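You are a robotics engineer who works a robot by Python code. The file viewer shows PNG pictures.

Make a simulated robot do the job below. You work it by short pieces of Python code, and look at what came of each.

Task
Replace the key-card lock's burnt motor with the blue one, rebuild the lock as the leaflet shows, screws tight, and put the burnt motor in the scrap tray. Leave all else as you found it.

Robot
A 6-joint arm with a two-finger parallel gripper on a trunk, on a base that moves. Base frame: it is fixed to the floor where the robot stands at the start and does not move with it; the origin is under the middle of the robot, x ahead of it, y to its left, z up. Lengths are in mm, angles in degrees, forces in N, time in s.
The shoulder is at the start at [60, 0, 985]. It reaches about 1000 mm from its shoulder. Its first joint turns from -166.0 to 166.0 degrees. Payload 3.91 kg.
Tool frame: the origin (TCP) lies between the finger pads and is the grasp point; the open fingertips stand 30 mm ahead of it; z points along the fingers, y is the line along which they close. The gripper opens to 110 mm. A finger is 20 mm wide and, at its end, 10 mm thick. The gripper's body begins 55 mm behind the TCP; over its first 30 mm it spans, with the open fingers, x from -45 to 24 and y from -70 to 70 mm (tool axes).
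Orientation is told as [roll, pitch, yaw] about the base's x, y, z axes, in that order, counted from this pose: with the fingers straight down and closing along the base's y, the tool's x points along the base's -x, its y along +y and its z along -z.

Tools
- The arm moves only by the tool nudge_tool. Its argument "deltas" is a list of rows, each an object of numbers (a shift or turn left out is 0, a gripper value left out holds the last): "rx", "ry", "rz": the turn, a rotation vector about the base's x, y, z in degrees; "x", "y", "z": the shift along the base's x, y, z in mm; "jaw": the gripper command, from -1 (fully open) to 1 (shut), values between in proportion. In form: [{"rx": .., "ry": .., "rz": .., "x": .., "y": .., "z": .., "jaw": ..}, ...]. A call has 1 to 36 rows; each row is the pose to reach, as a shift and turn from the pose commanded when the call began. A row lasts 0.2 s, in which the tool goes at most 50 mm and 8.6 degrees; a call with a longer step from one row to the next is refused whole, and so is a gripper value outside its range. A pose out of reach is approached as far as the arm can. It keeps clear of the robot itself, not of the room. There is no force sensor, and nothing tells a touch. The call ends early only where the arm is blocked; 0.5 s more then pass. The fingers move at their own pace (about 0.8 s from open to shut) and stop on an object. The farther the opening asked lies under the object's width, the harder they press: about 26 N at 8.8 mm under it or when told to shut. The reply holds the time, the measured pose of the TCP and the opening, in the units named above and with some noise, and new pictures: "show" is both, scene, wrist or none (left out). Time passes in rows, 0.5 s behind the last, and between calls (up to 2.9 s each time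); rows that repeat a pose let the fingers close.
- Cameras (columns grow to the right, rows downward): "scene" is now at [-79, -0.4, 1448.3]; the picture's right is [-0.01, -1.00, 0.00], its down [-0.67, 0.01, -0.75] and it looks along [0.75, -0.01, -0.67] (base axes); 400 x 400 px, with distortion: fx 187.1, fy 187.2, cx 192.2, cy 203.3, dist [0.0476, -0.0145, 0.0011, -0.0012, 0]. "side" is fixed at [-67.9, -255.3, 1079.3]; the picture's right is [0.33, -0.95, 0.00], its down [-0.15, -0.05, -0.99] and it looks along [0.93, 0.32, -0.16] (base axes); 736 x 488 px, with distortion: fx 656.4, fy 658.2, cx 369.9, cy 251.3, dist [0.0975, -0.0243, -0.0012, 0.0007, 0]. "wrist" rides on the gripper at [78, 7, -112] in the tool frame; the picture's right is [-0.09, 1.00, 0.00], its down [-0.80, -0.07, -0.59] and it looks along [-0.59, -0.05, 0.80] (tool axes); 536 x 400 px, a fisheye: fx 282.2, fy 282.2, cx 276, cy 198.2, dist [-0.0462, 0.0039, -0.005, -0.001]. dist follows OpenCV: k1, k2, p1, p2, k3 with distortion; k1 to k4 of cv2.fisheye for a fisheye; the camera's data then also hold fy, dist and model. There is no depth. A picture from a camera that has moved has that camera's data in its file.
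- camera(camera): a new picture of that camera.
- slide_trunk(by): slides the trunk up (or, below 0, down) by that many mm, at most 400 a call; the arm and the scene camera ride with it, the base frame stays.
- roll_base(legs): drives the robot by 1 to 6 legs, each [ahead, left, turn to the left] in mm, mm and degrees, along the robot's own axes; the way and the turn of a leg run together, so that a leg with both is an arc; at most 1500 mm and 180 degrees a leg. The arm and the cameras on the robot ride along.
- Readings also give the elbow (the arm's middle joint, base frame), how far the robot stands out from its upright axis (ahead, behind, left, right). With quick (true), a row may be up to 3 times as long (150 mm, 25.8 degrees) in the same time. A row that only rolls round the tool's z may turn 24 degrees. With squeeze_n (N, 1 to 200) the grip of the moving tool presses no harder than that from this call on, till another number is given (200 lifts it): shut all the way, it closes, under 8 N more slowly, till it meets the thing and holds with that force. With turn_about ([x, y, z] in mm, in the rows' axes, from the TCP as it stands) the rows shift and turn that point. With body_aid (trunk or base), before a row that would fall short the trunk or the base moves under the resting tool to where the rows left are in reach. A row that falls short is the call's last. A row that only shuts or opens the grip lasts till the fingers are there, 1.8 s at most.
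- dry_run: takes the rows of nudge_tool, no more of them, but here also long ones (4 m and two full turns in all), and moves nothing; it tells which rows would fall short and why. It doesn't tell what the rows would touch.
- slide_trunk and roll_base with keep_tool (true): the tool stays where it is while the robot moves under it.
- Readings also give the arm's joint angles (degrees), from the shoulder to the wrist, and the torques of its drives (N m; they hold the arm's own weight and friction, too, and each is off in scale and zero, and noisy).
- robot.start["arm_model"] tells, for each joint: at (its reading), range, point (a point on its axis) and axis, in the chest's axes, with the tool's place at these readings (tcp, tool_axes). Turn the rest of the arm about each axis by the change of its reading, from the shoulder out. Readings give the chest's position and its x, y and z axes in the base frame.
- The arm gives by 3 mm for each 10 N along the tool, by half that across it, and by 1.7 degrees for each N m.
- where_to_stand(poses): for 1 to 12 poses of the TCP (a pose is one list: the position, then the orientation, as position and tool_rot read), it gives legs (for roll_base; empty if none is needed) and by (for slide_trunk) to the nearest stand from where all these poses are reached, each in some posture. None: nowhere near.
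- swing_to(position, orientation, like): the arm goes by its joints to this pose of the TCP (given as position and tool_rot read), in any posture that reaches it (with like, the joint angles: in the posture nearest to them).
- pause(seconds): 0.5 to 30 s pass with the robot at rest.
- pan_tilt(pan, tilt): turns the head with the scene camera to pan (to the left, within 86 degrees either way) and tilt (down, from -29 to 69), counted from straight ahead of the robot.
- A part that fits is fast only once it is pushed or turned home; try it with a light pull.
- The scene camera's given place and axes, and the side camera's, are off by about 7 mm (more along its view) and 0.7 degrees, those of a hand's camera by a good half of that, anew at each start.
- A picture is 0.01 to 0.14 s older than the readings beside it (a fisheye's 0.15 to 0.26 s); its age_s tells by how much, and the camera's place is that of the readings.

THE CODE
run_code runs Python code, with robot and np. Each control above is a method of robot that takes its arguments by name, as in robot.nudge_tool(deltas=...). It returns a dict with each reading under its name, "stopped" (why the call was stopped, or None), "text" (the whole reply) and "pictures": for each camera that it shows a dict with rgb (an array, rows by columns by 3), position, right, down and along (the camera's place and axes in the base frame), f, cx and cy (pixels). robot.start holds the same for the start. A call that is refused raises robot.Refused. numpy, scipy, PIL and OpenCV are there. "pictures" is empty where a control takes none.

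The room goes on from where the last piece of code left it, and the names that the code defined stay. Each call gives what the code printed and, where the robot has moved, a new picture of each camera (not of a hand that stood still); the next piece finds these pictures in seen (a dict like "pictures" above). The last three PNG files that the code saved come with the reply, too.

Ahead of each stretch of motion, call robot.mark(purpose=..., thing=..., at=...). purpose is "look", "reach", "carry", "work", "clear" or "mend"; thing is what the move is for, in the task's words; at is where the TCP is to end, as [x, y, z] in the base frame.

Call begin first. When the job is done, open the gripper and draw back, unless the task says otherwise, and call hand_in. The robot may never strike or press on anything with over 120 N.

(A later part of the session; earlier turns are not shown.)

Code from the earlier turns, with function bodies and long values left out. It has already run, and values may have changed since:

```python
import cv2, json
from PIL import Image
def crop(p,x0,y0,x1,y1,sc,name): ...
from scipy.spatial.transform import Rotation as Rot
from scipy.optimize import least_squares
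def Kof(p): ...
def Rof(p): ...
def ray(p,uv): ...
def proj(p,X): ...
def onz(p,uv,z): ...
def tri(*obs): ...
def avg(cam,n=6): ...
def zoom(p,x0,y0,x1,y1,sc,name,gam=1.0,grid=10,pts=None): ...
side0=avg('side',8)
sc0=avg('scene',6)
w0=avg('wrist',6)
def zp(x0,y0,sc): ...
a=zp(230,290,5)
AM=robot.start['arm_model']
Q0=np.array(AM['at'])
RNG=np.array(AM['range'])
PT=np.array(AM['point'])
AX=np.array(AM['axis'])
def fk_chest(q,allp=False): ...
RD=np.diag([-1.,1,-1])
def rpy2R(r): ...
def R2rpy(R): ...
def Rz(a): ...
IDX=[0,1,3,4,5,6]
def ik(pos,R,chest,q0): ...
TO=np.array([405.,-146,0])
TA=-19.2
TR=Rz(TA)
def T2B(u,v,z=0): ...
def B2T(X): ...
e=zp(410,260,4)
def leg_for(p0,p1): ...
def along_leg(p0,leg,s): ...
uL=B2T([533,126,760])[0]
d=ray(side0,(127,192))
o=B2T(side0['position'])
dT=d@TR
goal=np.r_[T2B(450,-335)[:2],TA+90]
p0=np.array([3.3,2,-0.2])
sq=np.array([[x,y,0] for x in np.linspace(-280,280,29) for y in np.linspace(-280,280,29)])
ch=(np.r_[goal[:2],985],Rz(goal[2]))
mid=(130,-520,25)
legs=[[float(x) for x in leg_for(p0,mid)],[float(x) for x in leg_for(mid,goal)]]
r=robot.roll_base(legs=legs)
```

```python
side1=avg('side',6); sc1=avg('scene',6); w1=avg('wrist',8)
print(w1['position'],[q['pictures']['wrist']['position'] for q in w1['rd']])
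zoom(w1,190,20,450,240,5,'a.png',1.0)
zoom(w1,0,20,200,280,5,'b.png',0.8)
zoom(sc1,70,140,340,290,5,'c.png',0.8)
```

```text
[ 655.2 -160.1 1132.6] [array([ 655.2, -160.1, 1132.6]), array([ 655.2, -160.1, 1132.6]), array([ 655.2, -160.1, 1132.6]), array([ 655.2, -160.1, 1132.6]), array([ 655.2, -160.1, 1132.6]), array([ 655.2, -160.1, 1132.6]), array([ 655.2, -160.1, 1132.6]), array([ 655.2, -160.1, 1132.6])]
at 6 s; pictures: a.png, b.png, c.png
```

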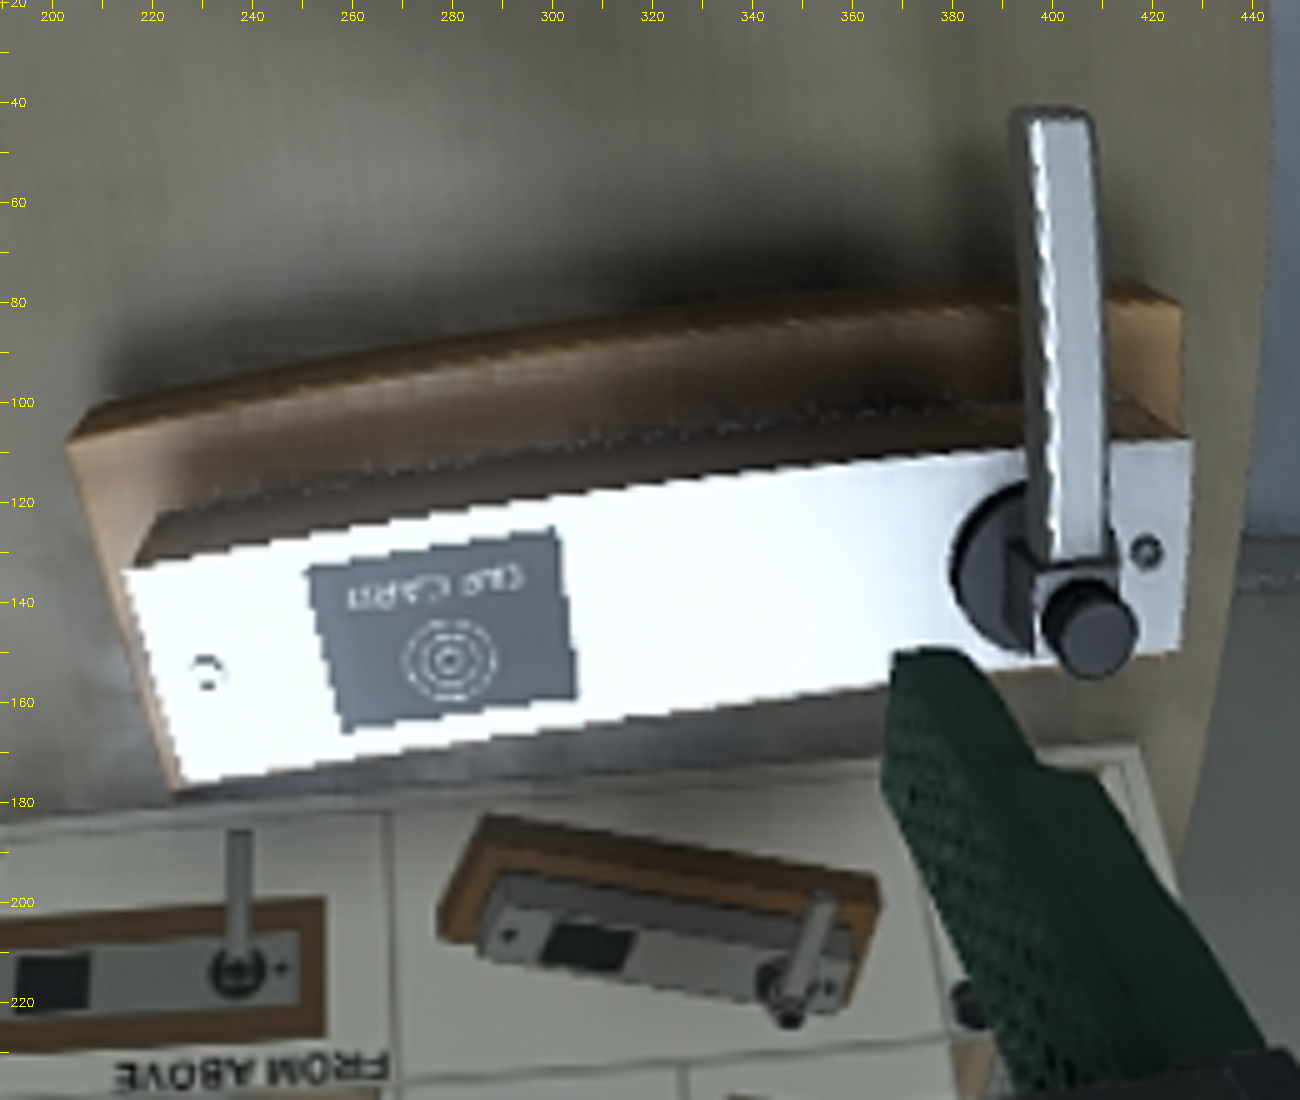

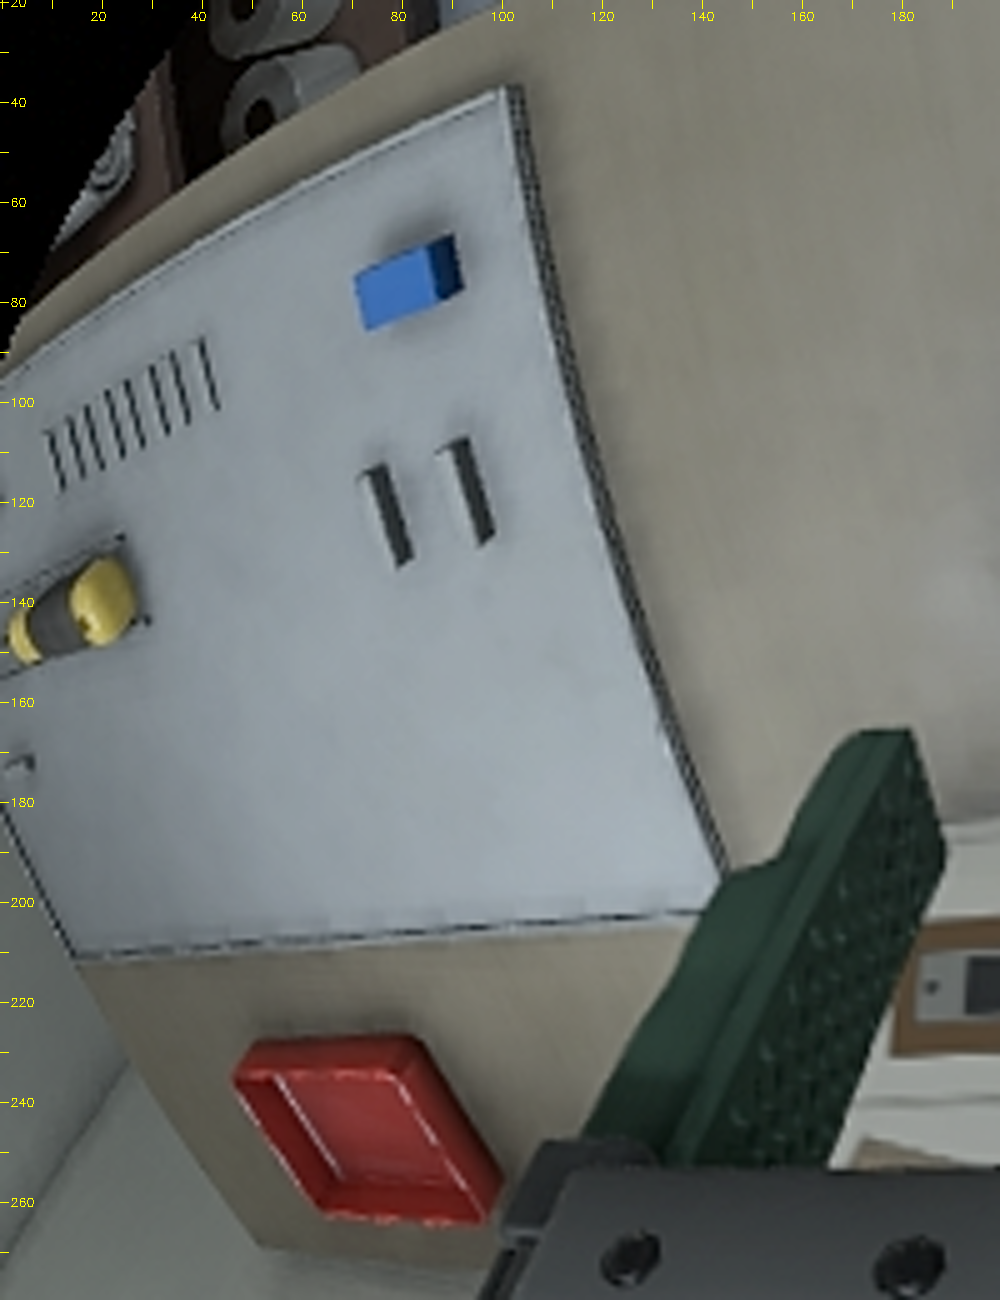

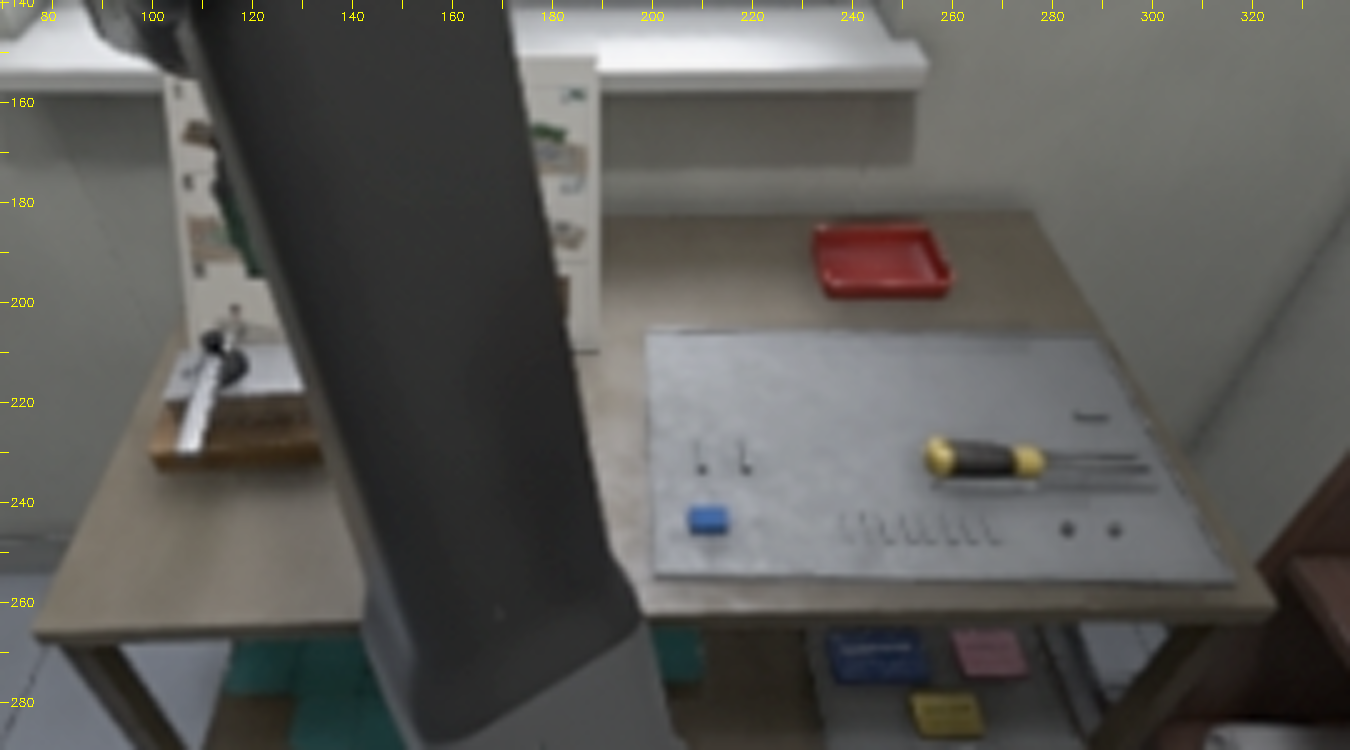

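```python
def rect(p,O,ex,ey,w,h,sc,gam=1.0):
    # plane picture: pixel (i,j) -> O+ex*i/sc+ey*j/sc
    I,J=np.meshgrid(np.arange(int(w*sc)),np.arange(int(h*sc)))
    X=np.array(O)+I[...,None]/sc*np.array(ex)+J[...,None]/sc*np.array(ey)
    uv=proj(p,X).astype(np.float32)
    im=cv2.remap(p['rgb'],uv[...,0],uv[...,1],cv2.INTER_CUBIC)
    if gam!=1: im=(255*(im/255.)**gam).astype(np.uint8)
    return im.copy()
sideA=dict(side1); sideA['rgb']=((side1['rgb'].astype(float)+avg('side',12)['rgb']*2.)/3).astype(np.uint8)
up=TR@np.array([0,158.3,261.5]); up/=np.linalg.norm(up)
im=rect(sideA,np.array([533,126,760])+up*315-TR[:,0]*15,TR[:,0],-up,470,330,3.2,0.75); Image.fromarray(im).save('a.png')
zoom(side1,385,130,500,240,9,'b.png',0.6)
A=zoom(w1,130,150,200,260,9,'c.png',0.55); B=zoom(w1,355,135,425,245,9,'c.png',0.55); Image.fromarray(np.hstack([A,B])).save('c.png')
```

```text
at 6 s; pictures: a.png, b.png, c.png
```

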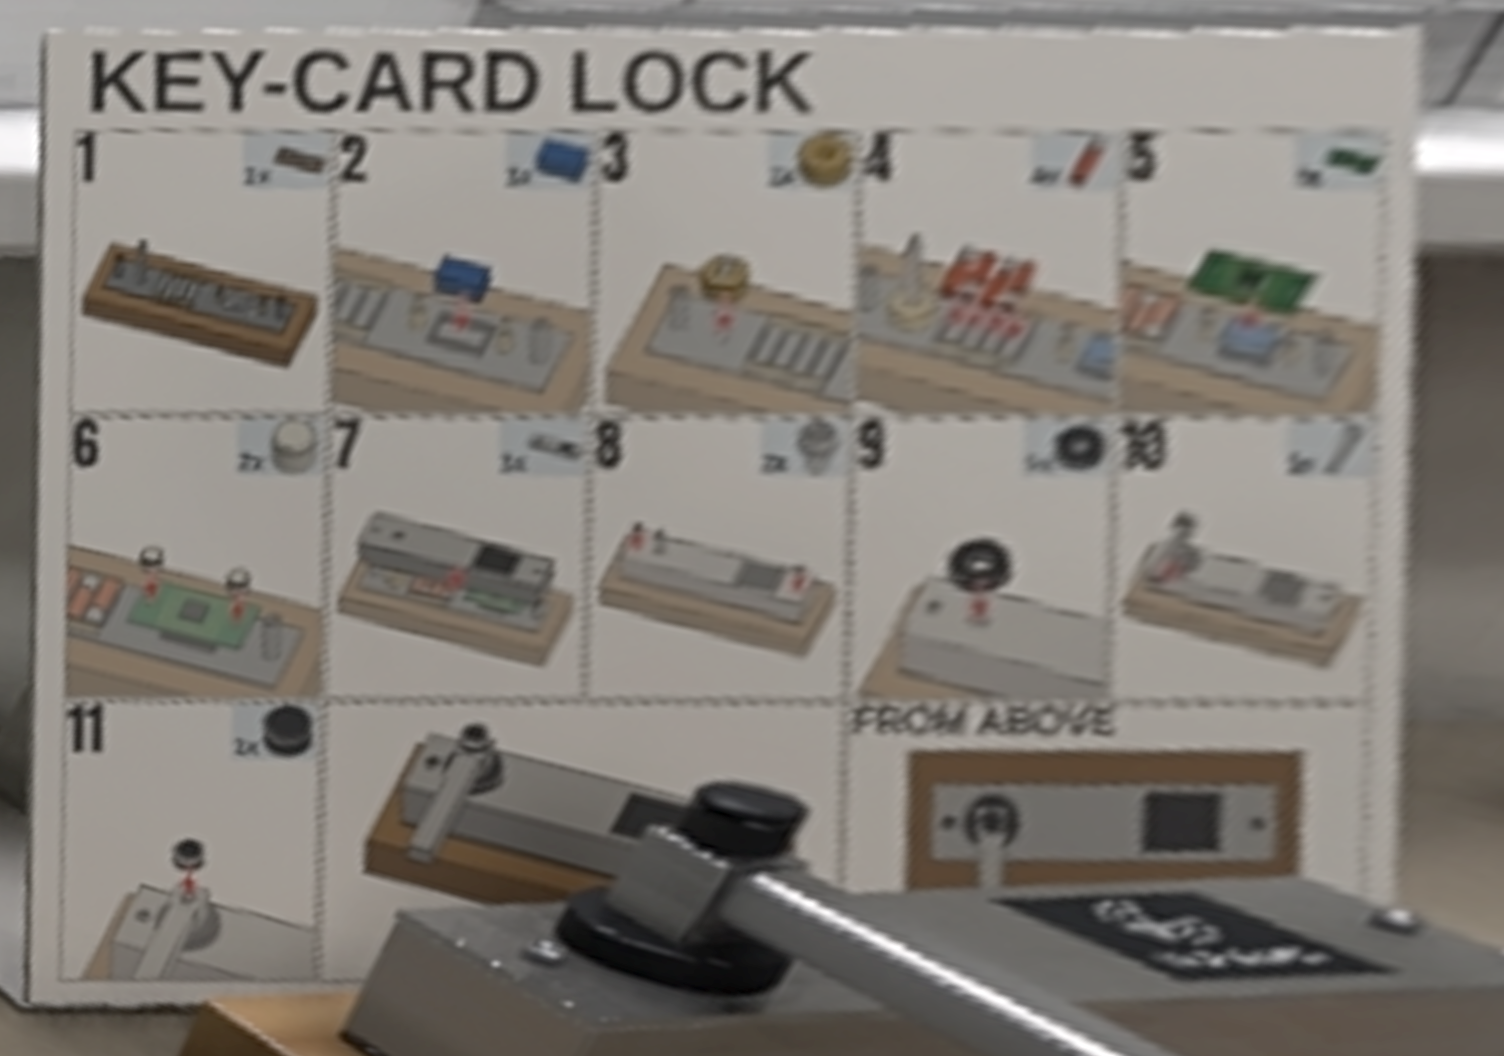

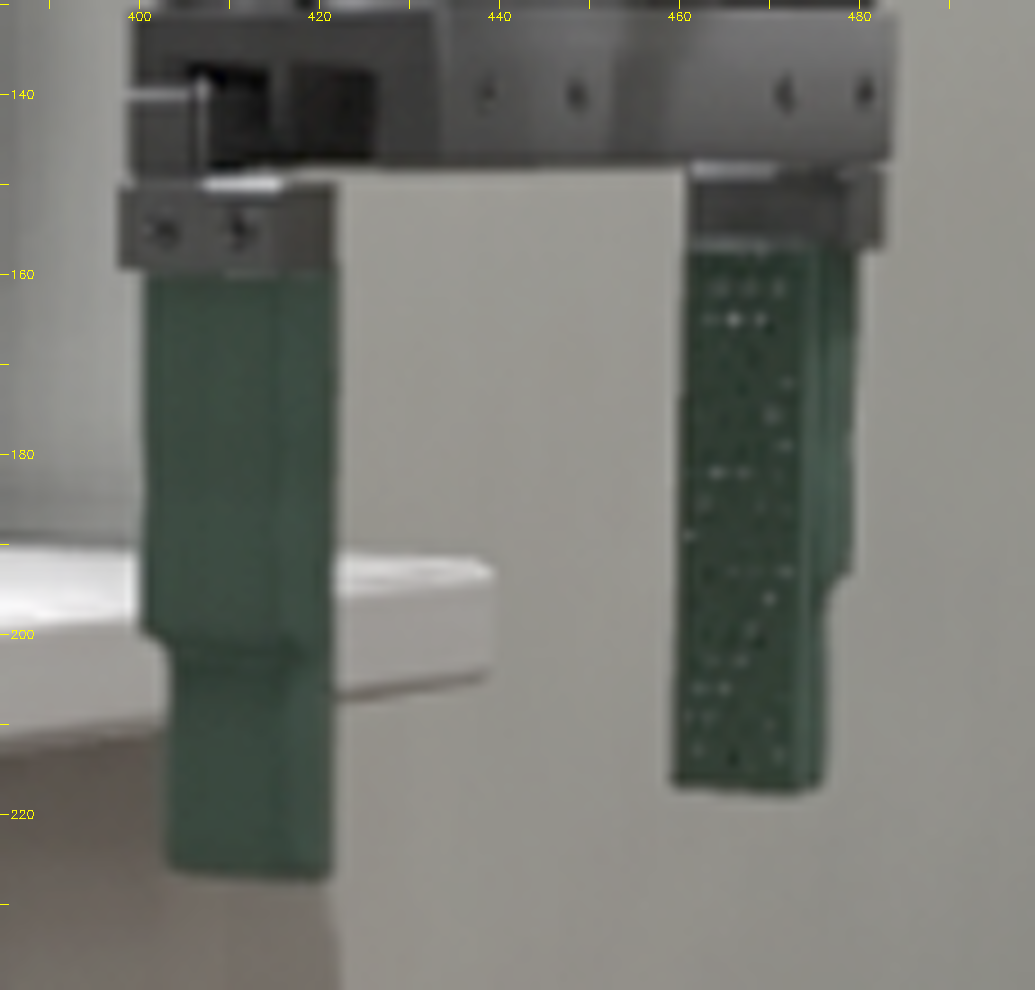

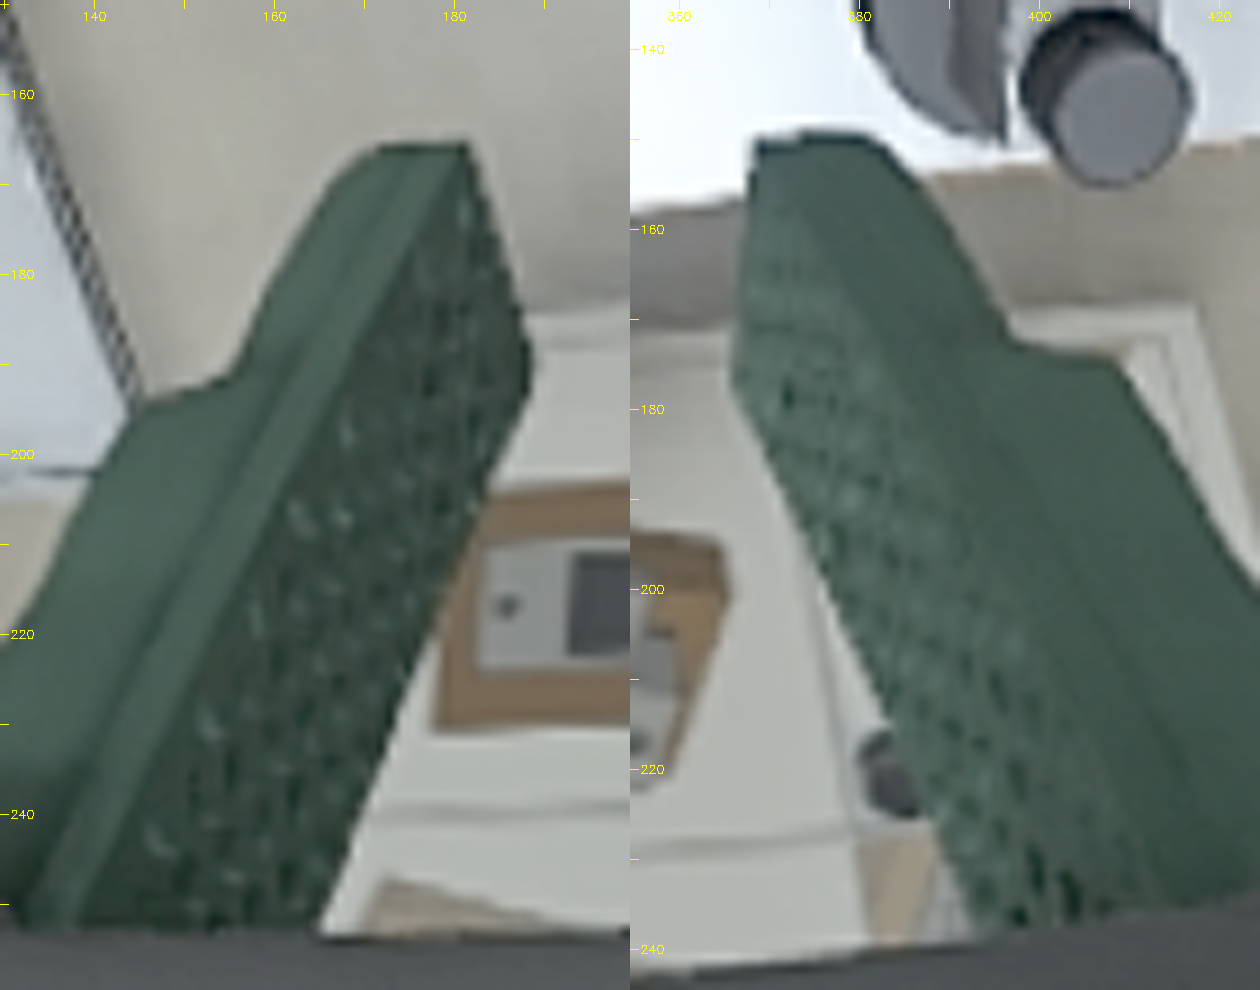

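```python
src='''
def toolpose(r): return np.array(r['position'],float),rpy2R(r['tool_rot'])
VIEWS={}; OBS=[]; 
def addview(name,cam,p,r,stand=1): VIEWS[name]=dict(cam=cam,p=p,tp=toolpose(r),stand=stand,q=np.array(r['joint angles']),w=r['width'])
def ob(view,pt,uv,sig=0.5):
    global OBS
    OBS=[o for o in OBS if not(o[0]==view and o[1]==pt)]; OBS.append((view,pt,np.array(uv,float),sig))
CAL={'side':np.zeros(6),'scene':np.zeros(6),'wrist':np.zeros(6),'st0':np.zeros(3)}
def corr(p,cam,c=None):
    c=CAL[cam] if c is None else c
    q=dict(p); R=Rof(p); q['position']=p['position']+R@c[:3]
    R=R@Rot.from_rotvec(np.radians(c[3:])).as_matrix()
    q['right'],q['down'],q['along']=R.T; return q
def shift(p,t,rv,about):
    q=dict(p); D=Rot.from_rotvec(np.radians(rv)).as_matrix()
    q['position']=about+D@(p['position']-about)+t
    for k in ['right','down','along']: q[k]=D@p[k]
    return q
'''
exec(src)
addview('w0','wrist',w0,robot.start,0); addview('s0','side',side0,robot.start,0); addview('c0','scene',sc0,robot.start,0)
addview('w1','wrist',w1,r); addview('s1','side',side1,r); addview('c1','scene',sc1,r)
a=zp(230,290,5); b=zp(50,60,4); c=zp(130,120,6); e=zp(410,260,4)
wa=zp(190,20,5); wb=zp(0,20,5); cc=zp(70,140,5); sf=zp(385,130,9)
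for k,uv in dict(cov00=(490,526),cov01=(270,463),cov10=(1085,213),cov11=(895,180),pad00=(868,302),pad01=(718,271),pad11=(848,219),pad10=(988,243),blk00=(533,770),blk01=(127,648),blk10=(1197,357),bb00=(533,922),bb01=(127,786),bb10=(1197,462),cap=(507,233),s1=(413,455),s2=(967,197)).items(): ob('s1',k,a(*uv),0.7)
for k,uv in dict(cov00=(301,361),cov01=(456,378),blk00=(290,262),blk01=(567,282),bb00=(327,231),bb01=(586,254),s1=(376,405),cap=(338,553),leaf=(724,250),tabFL=(55,86)).items(): ob('w0',k,b(*uv),0.7)
for k,uv in dict(cov10=(126,572),cov11=(183,783),cov00=(1191,438),cov01=(1181,650),s1=(1146,551),s2=(207,672),pad10=(306,567),pad00=(556,526),pad01=(578,699),pad11=(342,733),blk10=(68,445),blk00=(1181,305),bb10=(92,408),bb00=(1140,281),cap=(1093,637),leaf=(1138,745)).items(): ob('w1',k,wa(*uv),0.6)
ob('s1','leaf',(216.5,438),1)
for k,uv in dict(mat00=(503,88),mat11=(75,958),blueA=(424,248),blueB=(436,302),blueC=(355,275),blueD=(367,331)).items(): ob('w1',k,wb(*uv),0.7)
for k,uv in dict(mat00=(808,452),mat11=(572,106),mat10=(1174,190),blueA=(728,370),blueB=(678,362),blueC=(764,349),blueD=(716,341)).items(): ob('s1',k,e(*uv),0.8)
for k,uv in dict(mat00=(654,577),mat11=(1094,338),mat10=(1236,584),tabFL=(33,632),blk00=(152,455),cap=(211,340)).items(): ob('c1',k,cc(*uv),0.8)
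for k,uv in dict(mat00=(632,368),mat10=(698,170),mat11=(483,143),tabFL=(562,768),cap=(346,489)).items(): ob('c0',k,c(*uv),0.8)
for pt,uv in [((10,-55,30),(181.3,165.4)),((-10,-55,30),(188.8,190.8)),((10,55,30),(368.4,150.3)),((-10,55,30),(365.7,177.3))]: ob('w1',pt,uv,0.6)
for pt,uv in [((-10,65,30),(166,868)),((10,55,30),(332,880)),((-10,-55,30),(670,786)),((10,-55,30),(800,795))]: ob('s1',pt,sf(*uv),0.9)
src2='''
LK=dict(x=640.,y=-15.,a=-15.5,zt=760.,zb=791.,zc=832.,cl=125.,cw=29.,bl=150.,bw=54.,sx=112.,sp=-82.,zcap=876.,zs=835.)
def L2B(X,L=None):
    L=L or LK; return np.array([L['x'],L['y'],0])+np.array(X,float)@Rz(L['a']).T
def B2L(X,L=None):
    L=L or LK; return (np.array(X,float)-np.array([L['x'],L['y'],0]))@Rz(L['a'])
def lockpt(k,L):
    if k[:3] in('cov','blk') and len(k)==5 or k[:2]=='bb':
        i,j=2*int(k[-2])-1,2*int(k[-1])-1
        return L2B({'co':[i*L['cl'],j*L['cw'],L['zc']],'bl':[i*L['bl'],j*L['bw'],L['zb']],'bb':[i*L['bl'],j*L['bw'],L['zt']]}[k[:2]],L)
    if k=='s1': return L2B([-L['sx'],0,L['zs']],L)
    if k=='s2': return L2B([L['sx'],0,L['zs']],L)
    if k=='cap': return L2B([L['sp'],0,L['zcap']],L)
PTS={}; VC={}
def viewcam(n,cal,vc):
    v=VIEWS[n]; p=corr(v['p'],v['cam'],cal[v['cam']]); tp,tR=v['tp']; d=vc.get(n,np.zeros(6)).copy()
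    if v['stand']==0:
        D=Rz(cal['st0'][2]); t=np.r_[cal['st0'][:2],0]
        if v['cam']!='side': p=shift(p,t,[0,0,cal['st0'][2]],np.zeros(3))
        tp=D@tp+t; tR=D@tR
    if v['cam']=='wrist': p=shift(p,d[:3],d[3:],tp)
    return p,tp+d[:3],Rot.from_rotvec(np.radians(d[3:])).as_matrix()@tR
def bundle(verbose=True):
    global LK
    free=sorted({o[1] for o in OBS if isinstance(o[1],str) and lockpt(o[1],LK) is None})
    for k in free:
        if k not in PTS: PTS[k]=tri(*[(viewcam(o[0],CAL,VC)[0],o[2]) for o in OBS if o[1]==k])[0]
    vs=sorted({o[0] for o in OBS}); lk=list(LK)
    x0=np.r_[CAL['side'],CAL['scene'],CAL['wrist'],CAL['st0'],[LK[k] for k in lk],np.ravel([PTS[k] for k in free]),np.ravel([VC.get(n,np.zeros(6)) for n in vs])]
    def un(x):
        cal=dict(side=x[:6],scene=x[6:12],wrist=x[12:18],st0=x[18:21]); i=21
        L=dict(zip(lk,x[i:i+len(lk)])); i+=len(lk)
        P=dict(zip(free,x[i:i+3*len(free)].reshape(-1,3))); i+=3*len(free)
        return cal,L,P,dict(zip(vs,x[i:].reshape(-1,6)))
    byv={n:[o for o in OBS if o[0]==n] for n in vs}
    def f(x,det=False):
        cal,L,P,vc=un(x); res=[]; D={}
        for n in vs:
            p,tp,tR=viewcam(n,cal,vc)
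            X=[(P[o[1]] if o[1] in P else lockpt(o[1],L)) if isinstance(o[1],str) else tp+tR@np.array(o[1],float) for o in byv[n]]
            e=proj(p,np.array(X))-np.array([o[2] for o in byv[n]]); D[n]=e
            res.append((e/np.array([o[3] for o in byv[n]])[:,None]).ravel())
            res.append(vc[n]/np.array([.35,.35,.35,.08,.08,.08]))
        if det: return D
        res+= [cal['side']/[5,5,8,.5,.5,.5],cal['scene']/[5,5,8,.5,.5,.5],cal['wrist']/[2.5,2.5,4,.3,.3,.3],cal['st0']/[3,3,.3]]
        return np.concatenate(res)
    s=least_squares(f,x0,loss='soft_l1',f_scale=2.0,x_scale='jac')
    cal,L,P,vc=un(s.x); CAL.update(cal); LK=L; PTS.update(P); VC.update(vc)
    sd=np.sqrt(np.diag(np.linalg.pinv(s.jac.T@s.jac)))
    if verbose:
        print({k:np.round(v,2) for k,v in CAL.items()}); print('sd wrist',sd[12:18]); print({k:(round(v,2),round(d,2)) for (k,v),d in zip(LK.items(),sd[21:])})
        for n,e in f(s.x,True).items(): print(n,'rms %.2f'%np.sqrt((e**2).mean()),VC[n],[(o[1],np.round(x,1)) for o,x in zip(byv[n],e) if np.abs(x).max()>1.2])
'''
exec(src2); bundle()
for k,v in PTS.items(): print(k,v,B2T(v))
```

```text
{'side': array([ 2.5 , -2.13,  6.15, -0.02,  0.39,  0.1 ]), 'scene': array([ 4.36, -2.05,  4.64, -0.37,  0.2 , -0.34]), 'wrist': array([ 0.56, -4.92, -3.76,  0.2 , -0.17,  0.01]), 'st0': array([ 1.81, -0.98, -0.11])}
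sd wrist [0.59 0.69 0.58 0.21 0.17 0.15]
{'x': (np.float64(654.08), np.float64(0.83)), 'y': (np.float64(-19.65), np.float64(0.87)), 'a': (np.float64(-15.17), np.float64(0.19)), 'zt': (np.float64(764.27), np.float64(1.75)), 'zb': (np.float64(794.24), np.float64(1.57)), 'zc': (np.float64(833.7), np.float64(1.36)), 'cl': (np.float64(130.05), np.float64(0.71)), 'cw': (np.float64(29.24), np.float64(0.34)), 'bl': (np.float64(148.07), np.float64(0.8)), 'bw': (np.float64(53.36), np.float64(0.42)), 'sx': (np.float64(116.98), np.float64(0.73)), 'sp': (np.float64(-84.64), np.float64(0.83)), 'zcap': (np.float64(876.05), np.float64(1.29)), 'zs': (np.float64(836.33), np.float64(1.41))}
c0 rms 0.43 [-0. -0.  0. -0. -0. -0.] []
c1 rms 0.25 [ 0. -0.  0.  0. -0. -0.] []
s1 rms 0.42 [-0.01 -0.05 -0.2  -0.    0.   -0.  ] []
w0 rms 0.54 [ 0.04  0.01  0.08 -0.01  0.    0.  ] [('cap', array([0.3, 1.6]))]
w1 rms 0.45 [-0.03  0.04  0.11 -0.01 -0.   -0.01] [((10, -55, 30), array([-0. , -1.3]))]
blueA [ 917.22 -262.96  782.15] [522.19  58.   782.15]
blueB [ 924.15 -246.08  781.21] [523.19  76.22 781.21]
blueC [ 945.94 -274.98  782.67] [553.27  56.09 782.67]
blueD [ 954.62 -258.    781.18] [555.88  74.98 781.18]
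leaf [530.67 120.77 764.39] [ 30.95 293.26 764.39]
mat00 [ 873.33 -289.12  769.55] [489.34  18.86 769.55]
mat10 [1316.84 -457.03  770.39] [963.41   6.15 770.39]
mat11 [1419.12 -180.97  769.75] [969.21 300.48 769.75]
pad00 [677.07 -49.14 834.8 ] [225.08 180.95 834.8 ]
pad01 [689.6   -6.12 834.8 ] [222.77 225.7  834.8 ]
pad10 [732.69 -64.57 835.38] [282.68 184.67 835.38]
pad11 [745.31 -22.33 834.69] [280.71 228.7  834.69]
tabFL [ 402.02 -155.28  760.1 ] [  0.23  -9.74 760.1 ]
at 6 s; pictures: none, as the robot has not moved
```

```python
src3='''
from scipy.spatial.transform import Slerp
def jaw(w): return float(np.clip(1-2*w/110.,-1,1))
def RY(yaw): return rpy2R([0,0,yaw])
def rv(Ra,Rb): return np.degrees(Rot.from_matrix(Rb@Ra.T).as_rotvec())
def Rv(v): return Rot.from_rotvec(np.radians(v)).as_matrix()
LOG=[]
def send(poses,show='none',**kw):
    # poses: list of (pos,R,width or None), absolute
    global CP,CR,last
    for i in range(0,len(poses),36):
        ch=poses[i:i+36]; rows=[]
        for p,R,w in ch:
            d=np.array(p)-CP; v=rv(CR,R)
            row=dict(x=float(d[0]),y=float(d[1]),z=float(d[2]),rx=float(v[0]),ry=float(v[1]),rz=float(v[2]))
            if w is not None: row['jaw']=jaw(w)
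            rows.append(row)
        r=robot.nudge_tool(deltas=rows,show=show if i+36>=len(poses) else 'none',**kw); last=r
        if r['stopped']:
            print('STOPPED',r['text']); CP,CR=toolpose(r); raise RuntimeError('stopped')
        CP=np.array(ch[-1][0],float); CR=ch[-1][1].copy()
    LOG.append((CP.copy(),CR.copy(),r)); return r
def rep(r=None,tag=''):
    r=r or last; p,R=toolpose(r)
    print(tag,'t%.0f'%r['time_s'],'L',B2L(p),'rot',r['tool_rot'],'err',p-CP,rv(CR,R),'w',r['width'],'q',r['joint angles'],'tq',r['joint torques'])
def plan(wps,v=42,w=7.8,blend=35,acc=0.34,p0=None,R0=None):
    # wps: (pos,R[,width[,vmax]]); corners rounded, speed ramped
    P=[CP if p0 is None else p0]+[np.array(x[0],float) for x in wps]; Rs=[CR if R0 is None else R0]+[x[1] for x in wps]
    W=[x[2] if len(x)>2 else None for x in wps]; V=[x[3] if len(x)>3 else v for x in wps]
    n=len(wps); T=[max(np.linalg.norm(P[i+1]-P[i])/V[i],np.linalg.norm(rv(Rs[i],Rs[i+1]))/w,1e-3) for i in range(n)]
    S=np.r_[0,np.cumsum(T)]; sl=Slerp(S,Rot.from_matrix(Rs)); PA=np.array(P)
    lin=lambda s: np.array([np.interp(s,S,PA[:,k]) for k in range(3)])
    def at(s):
        for i in range(1,n):
            la,lb=np.linalg.norm(P[i]-P[i-1]),np.linalg.norm(P[i+1]-P[i])
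            if min(la,lb)<1e-6: continue
            h=min(T[i-1]*min(.5,blend/la),T[i]*min(.5,blend/lb))
            if abs(s-S[i])<h:
                t=(s-S[i]+h)/(2*h); return (1-t)**2*lin(S[i]-h)+2*t*(1-t)*P[i]+t*t*lin(S[i]+h)
        return lin(s)
    N=1
    while True:
        sp=np.minimum(1,np.minimum(np.arange(1,N+1),np.arange(N,0,-1))*acc)
        if sp.sum()>=S[-1]: break
        N+=1
    ss=np.minimum(np.cumsum(sp)/sp.sum()*S[-1],S[-1])
    out=[]
    for s in ss:
        i=min(max(np.searchsorted(S,s-1e-9)-1,0),n-1); out.append((at(s),sl(s).as_matrix(),W[i]))
    return out
def go(wps,show='none',tail=[],squeeze=None,**kw):
    k={} if squeeze is None else dict(squeeze_n=squeeze)
    r=send(plan(wps,**kw)+tail,show,**k); rep(r); return r
def mark(pu,th,at): robot.mark(purpose=pu,thing=th,at=[float(x) for x in at])
def snap(name,n=4,side=True):
    w=avg('wrist',n); addview('w'+name,'wrist',w,last)
    if side: addview('s'+name,'side',avg('side',n),last)
    return VIEWS['w'+name]['p']
def cam(n): return viewcam(n,CAL,VC)[0]
def chest(): return np.array(last['chest position']),np.array(last['chest axes']).T
def grip(w,squeeze=None,show='none'):
    k={} if squeeze is None else dict(squeeze_n=squeeze)
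    r=send([(CP,CR,w)],show,**k); rep(r); return r
'''
exec(src3)
last=r; CP=np.array(r['position'],float); CR=RY(70.1)
capB=L2B([LK['sp'],0,0]); print(capB)
tgt=capB+[0,0,935]
print(ik(tgt,RY(-40),chest(),last['joint angles']))
mark('reach','handle cap',tgt)
go([(capB+[12,-10,975],RY(-25),40),(tgt,RY(-40),40)])
snap('2')
zoom(VIEWS['w2']['p'],170,20,400,240,5,'a.png',0.8)
zoom(VIEWS['s2']['p'],270,270,400,400,8,'b.png',0.7)
```

```text
[572.39   2.5    0.  ]
(array([-41.76,  43.88,   0.  ,  69.64,   0.02,  66.48, 151.85]), np.float64(8.635694639536673e-13))
 t10 L [-83.74   1.7  936.7 ] rot [0.2, 0.1, -40.0] err [1.31 1.4  1.7 ] [ 0.22 -0.05 -0.  ] w 40.3 q [-41.8, 43.4, 0.0, 70.0, -0.1, 66.3, 151.9] tq [1.87, -22.97, 1.27, -7.42, -0.89, -0.03, 0.12]
at 10 s; pictures: scene, wrist, side, a.png, b.png
```

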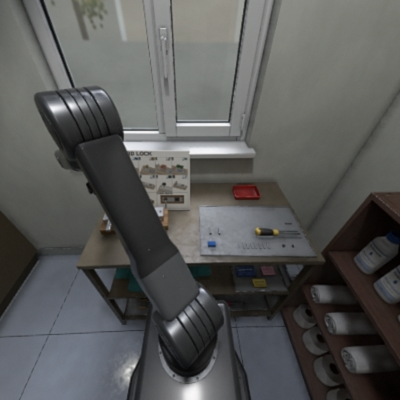

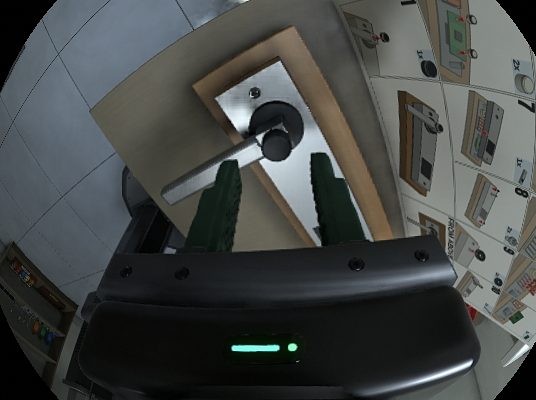

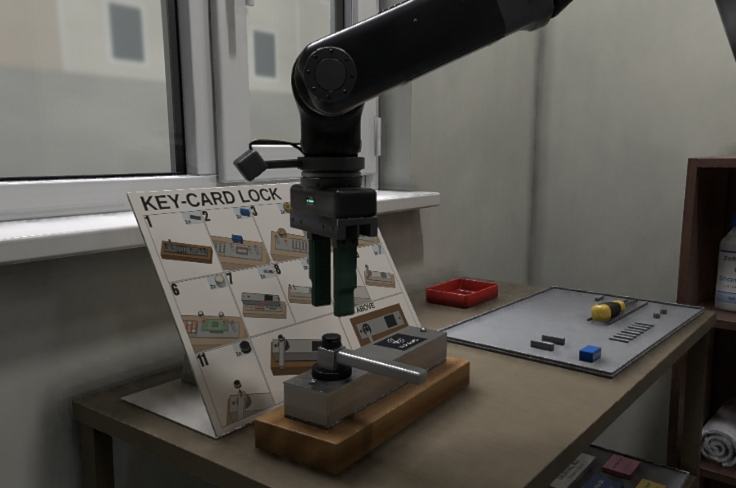

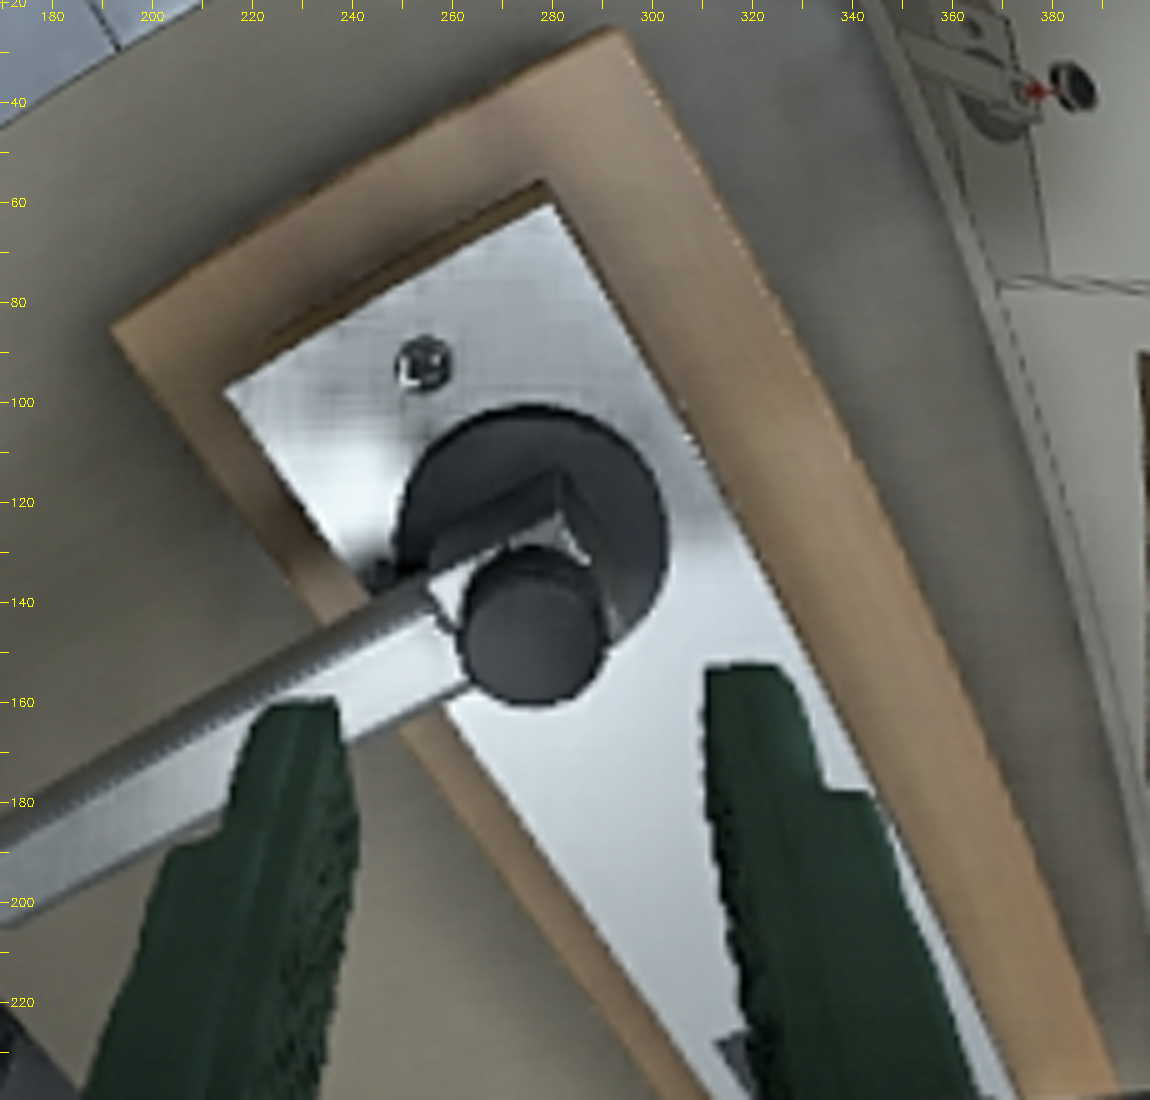

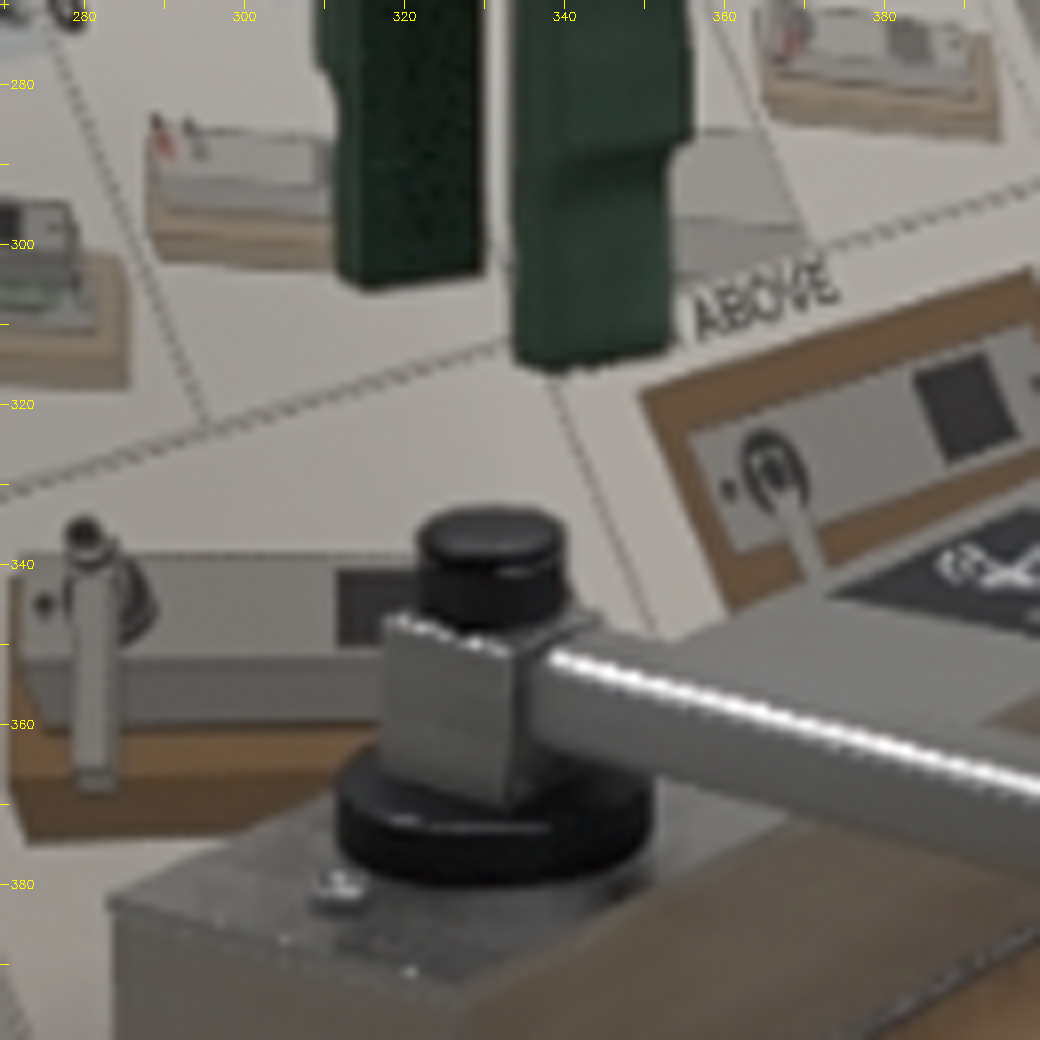

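```python
z=zp(170,20,5); z2=zp(270,270,8)
for k,uv in dict(cov00=(222,391),cov01=(551,203),blk00=(109,329),blk01=(619,24),cap=(532,640),s1=(423,366)).items(): ob('w2',k,z(*uv),0.5)
ob('w2','tabFL',(89.5,110),1)
for pt,uv in [((10,-20,30),(336,698)),((-10,-20,30),(360,825)),((10,20,30),(705,667))]: ob('w2',pt,z(*uv),0.6)
for pt,uv in [((10,20,30),(364,291)),((-10,20,30),(487,277)),((10,-20,30),(513,362)),((-10,-30,30),(674,350))]: ob('s2',pt,z2(*uv),0.8)
ob('s1','cap',z2(492,536),0.4); ob('s1','cov01',z2(108,902),0.5)
bundle()
print(last['text'])
p=cam('w2')
up=TR@np.array([0,158.3,261.5]); up/=np.linalg.norm(up)
im=rect(p,PTS['leaf']+up*315-TR[:,0]*15,TR[:,0],-up,470,330,3.0,0.6); Image.fromarray(im).save('a.png')
def cyl(c,r,z,n=24): return np.array([[c[0]+r*np.cos(t),c[1]+r*np.sin(t),z] for t in np.linspace(0,2*np.pi,n,endpoint=False)])
capB=L2B([LK['sp'],0,0]); zc=LK['zc']
hub=L2B([[LK['sp']+i*11,j*11,zz] for i in(-1,1) for j in(-1,1) for zz in(zc+9,zc+31)])
M=np.vstack([cyl(capB,10,LK['zcap']),cyl(capB,10,zc+31),cyl(capB,21,zc+9),cyl(capB,21,zc),hub])
zoom(cam('w2'),220,80,330,180,9,'b.png',0.6,pts=proj(cam('w2'),M))
zoom(cam('s2'),290,320,370,395,12,'c.png',0.6,pts=proj(cam('s2'),M))
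```

```text
{'side': array([ 0.2 , -2.02,  4.73,  0.02,  0.5 ,  0.21]), 'scene': array([ 3.77, -2.12,  3.84, -0.37,  0.23, -0.21]), 'wrist': array([ 1.88, -4.31, -3.69,  0.23, -0.3 ,  0.11]), 'st0': array([ 1.37, -0.14, -0.12])}
sd wrist [0.58 0.55 0.77 0.17 0.14 0.14]
{'x': (np.float64(653.65), np.float64(0.46)), 'y': (np.float64(-18.65), np.float64(0.37)), 'a': (np.float64(-15.32), np.float64(0.17)), 'zt': (np.float64(764.38), np.float64(0.94)), 'zb': (np.float64(794.5), np.float64(0.83)), 'zc': (np.float64(833.88), np.float64(0.71)), 'cl': (np.float64(130.02), np.float64(0.45)), 'cw': (np.float64(29.46), np.float64(0.23)), 'bl': (np.float64(148.18), np.float64(0.51)), 'bw': (np.float64(53.71), np.float64(0.29)), 'sx': (np.float64(117.12), np.float64(0.46)), 'sp': (np.float64(-84.46), np.float64(0.47)), 'zcap': (np.float64(876.29), np.float64(0.64)), 'zs': (np.float64(836.5), np.float64(0.82))}
c0 rms 0.42 [ 0.  0. -0.  0. -0. -0.] []
c1 rms 0.26 [ 0. -0. -0.  0. -0. -0.] []
s1 rms 0.40 [-0.04  0.1  -0.12  0.    0.   -0.01] [((10, 55, 30), array([ 1.4, -0.6]))]
s2 rms 0.72 [ 0.11 -0.3  -0.   -0.01 -0.    0.01] [((10, -20, 30), array([-1.7, -0.5]))]
w0 rms 0.56 [ 0.03  0.02  0.1  -0.01  0.01 -0.  ] [('cap', array([0.3, 1.7]))]
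w1 rms 0.69 [-0.02  0.06  0.14  0.    0.01 -0.01] [((10, -55, 30), array([-1.5, -2. ])), ((10, 55, 30), array([-2. , -2.2])), ((-10, 55, 30), array([-1.6, -0. ]))]
w2 rms 1.74 [-0.08  0.1  -0.13  0.02 -0.01 -0.  ] [((10, -20, 30), array([4.5, 0.2])), ((-10, -20, 30), array([4.9, 3.7]))]
time_s: 10.4
position: [573.7, 3.9, 936.7]
tool_rot: [0.2, 0.1, -40.0]
width: 40.3
joint angles: [-41.8, 43.4, 0.0, 70.0, -0.1, 66.3, 151.9]
joint torques: [1.87, -22.97, 1.27, -7.42, -0.89, -0.03, 0.12]
elbow: [628.2, -312.5, 1332.8]
joints allow a turn about the tool's z of: [20.0, -320.0]
trunk travel left (down, up): [-400.0, 140.0]
robot x, y, heading: [706.7, -610.1, 70.1]
stands out: [590.0, 280.0, 436.0, 280.0]
chest position: [704.0, -607.8, 984.9]
chest axes: [[0.3407, 0.9402, -0.001], [-0.9402, 0.3407, -0.0012], [-0.0008, 0.0014, 1.0]]
head pan, tilt: [-0.9, 41.7]
at 10 s; pictures: a.png, b.png, c.png
```

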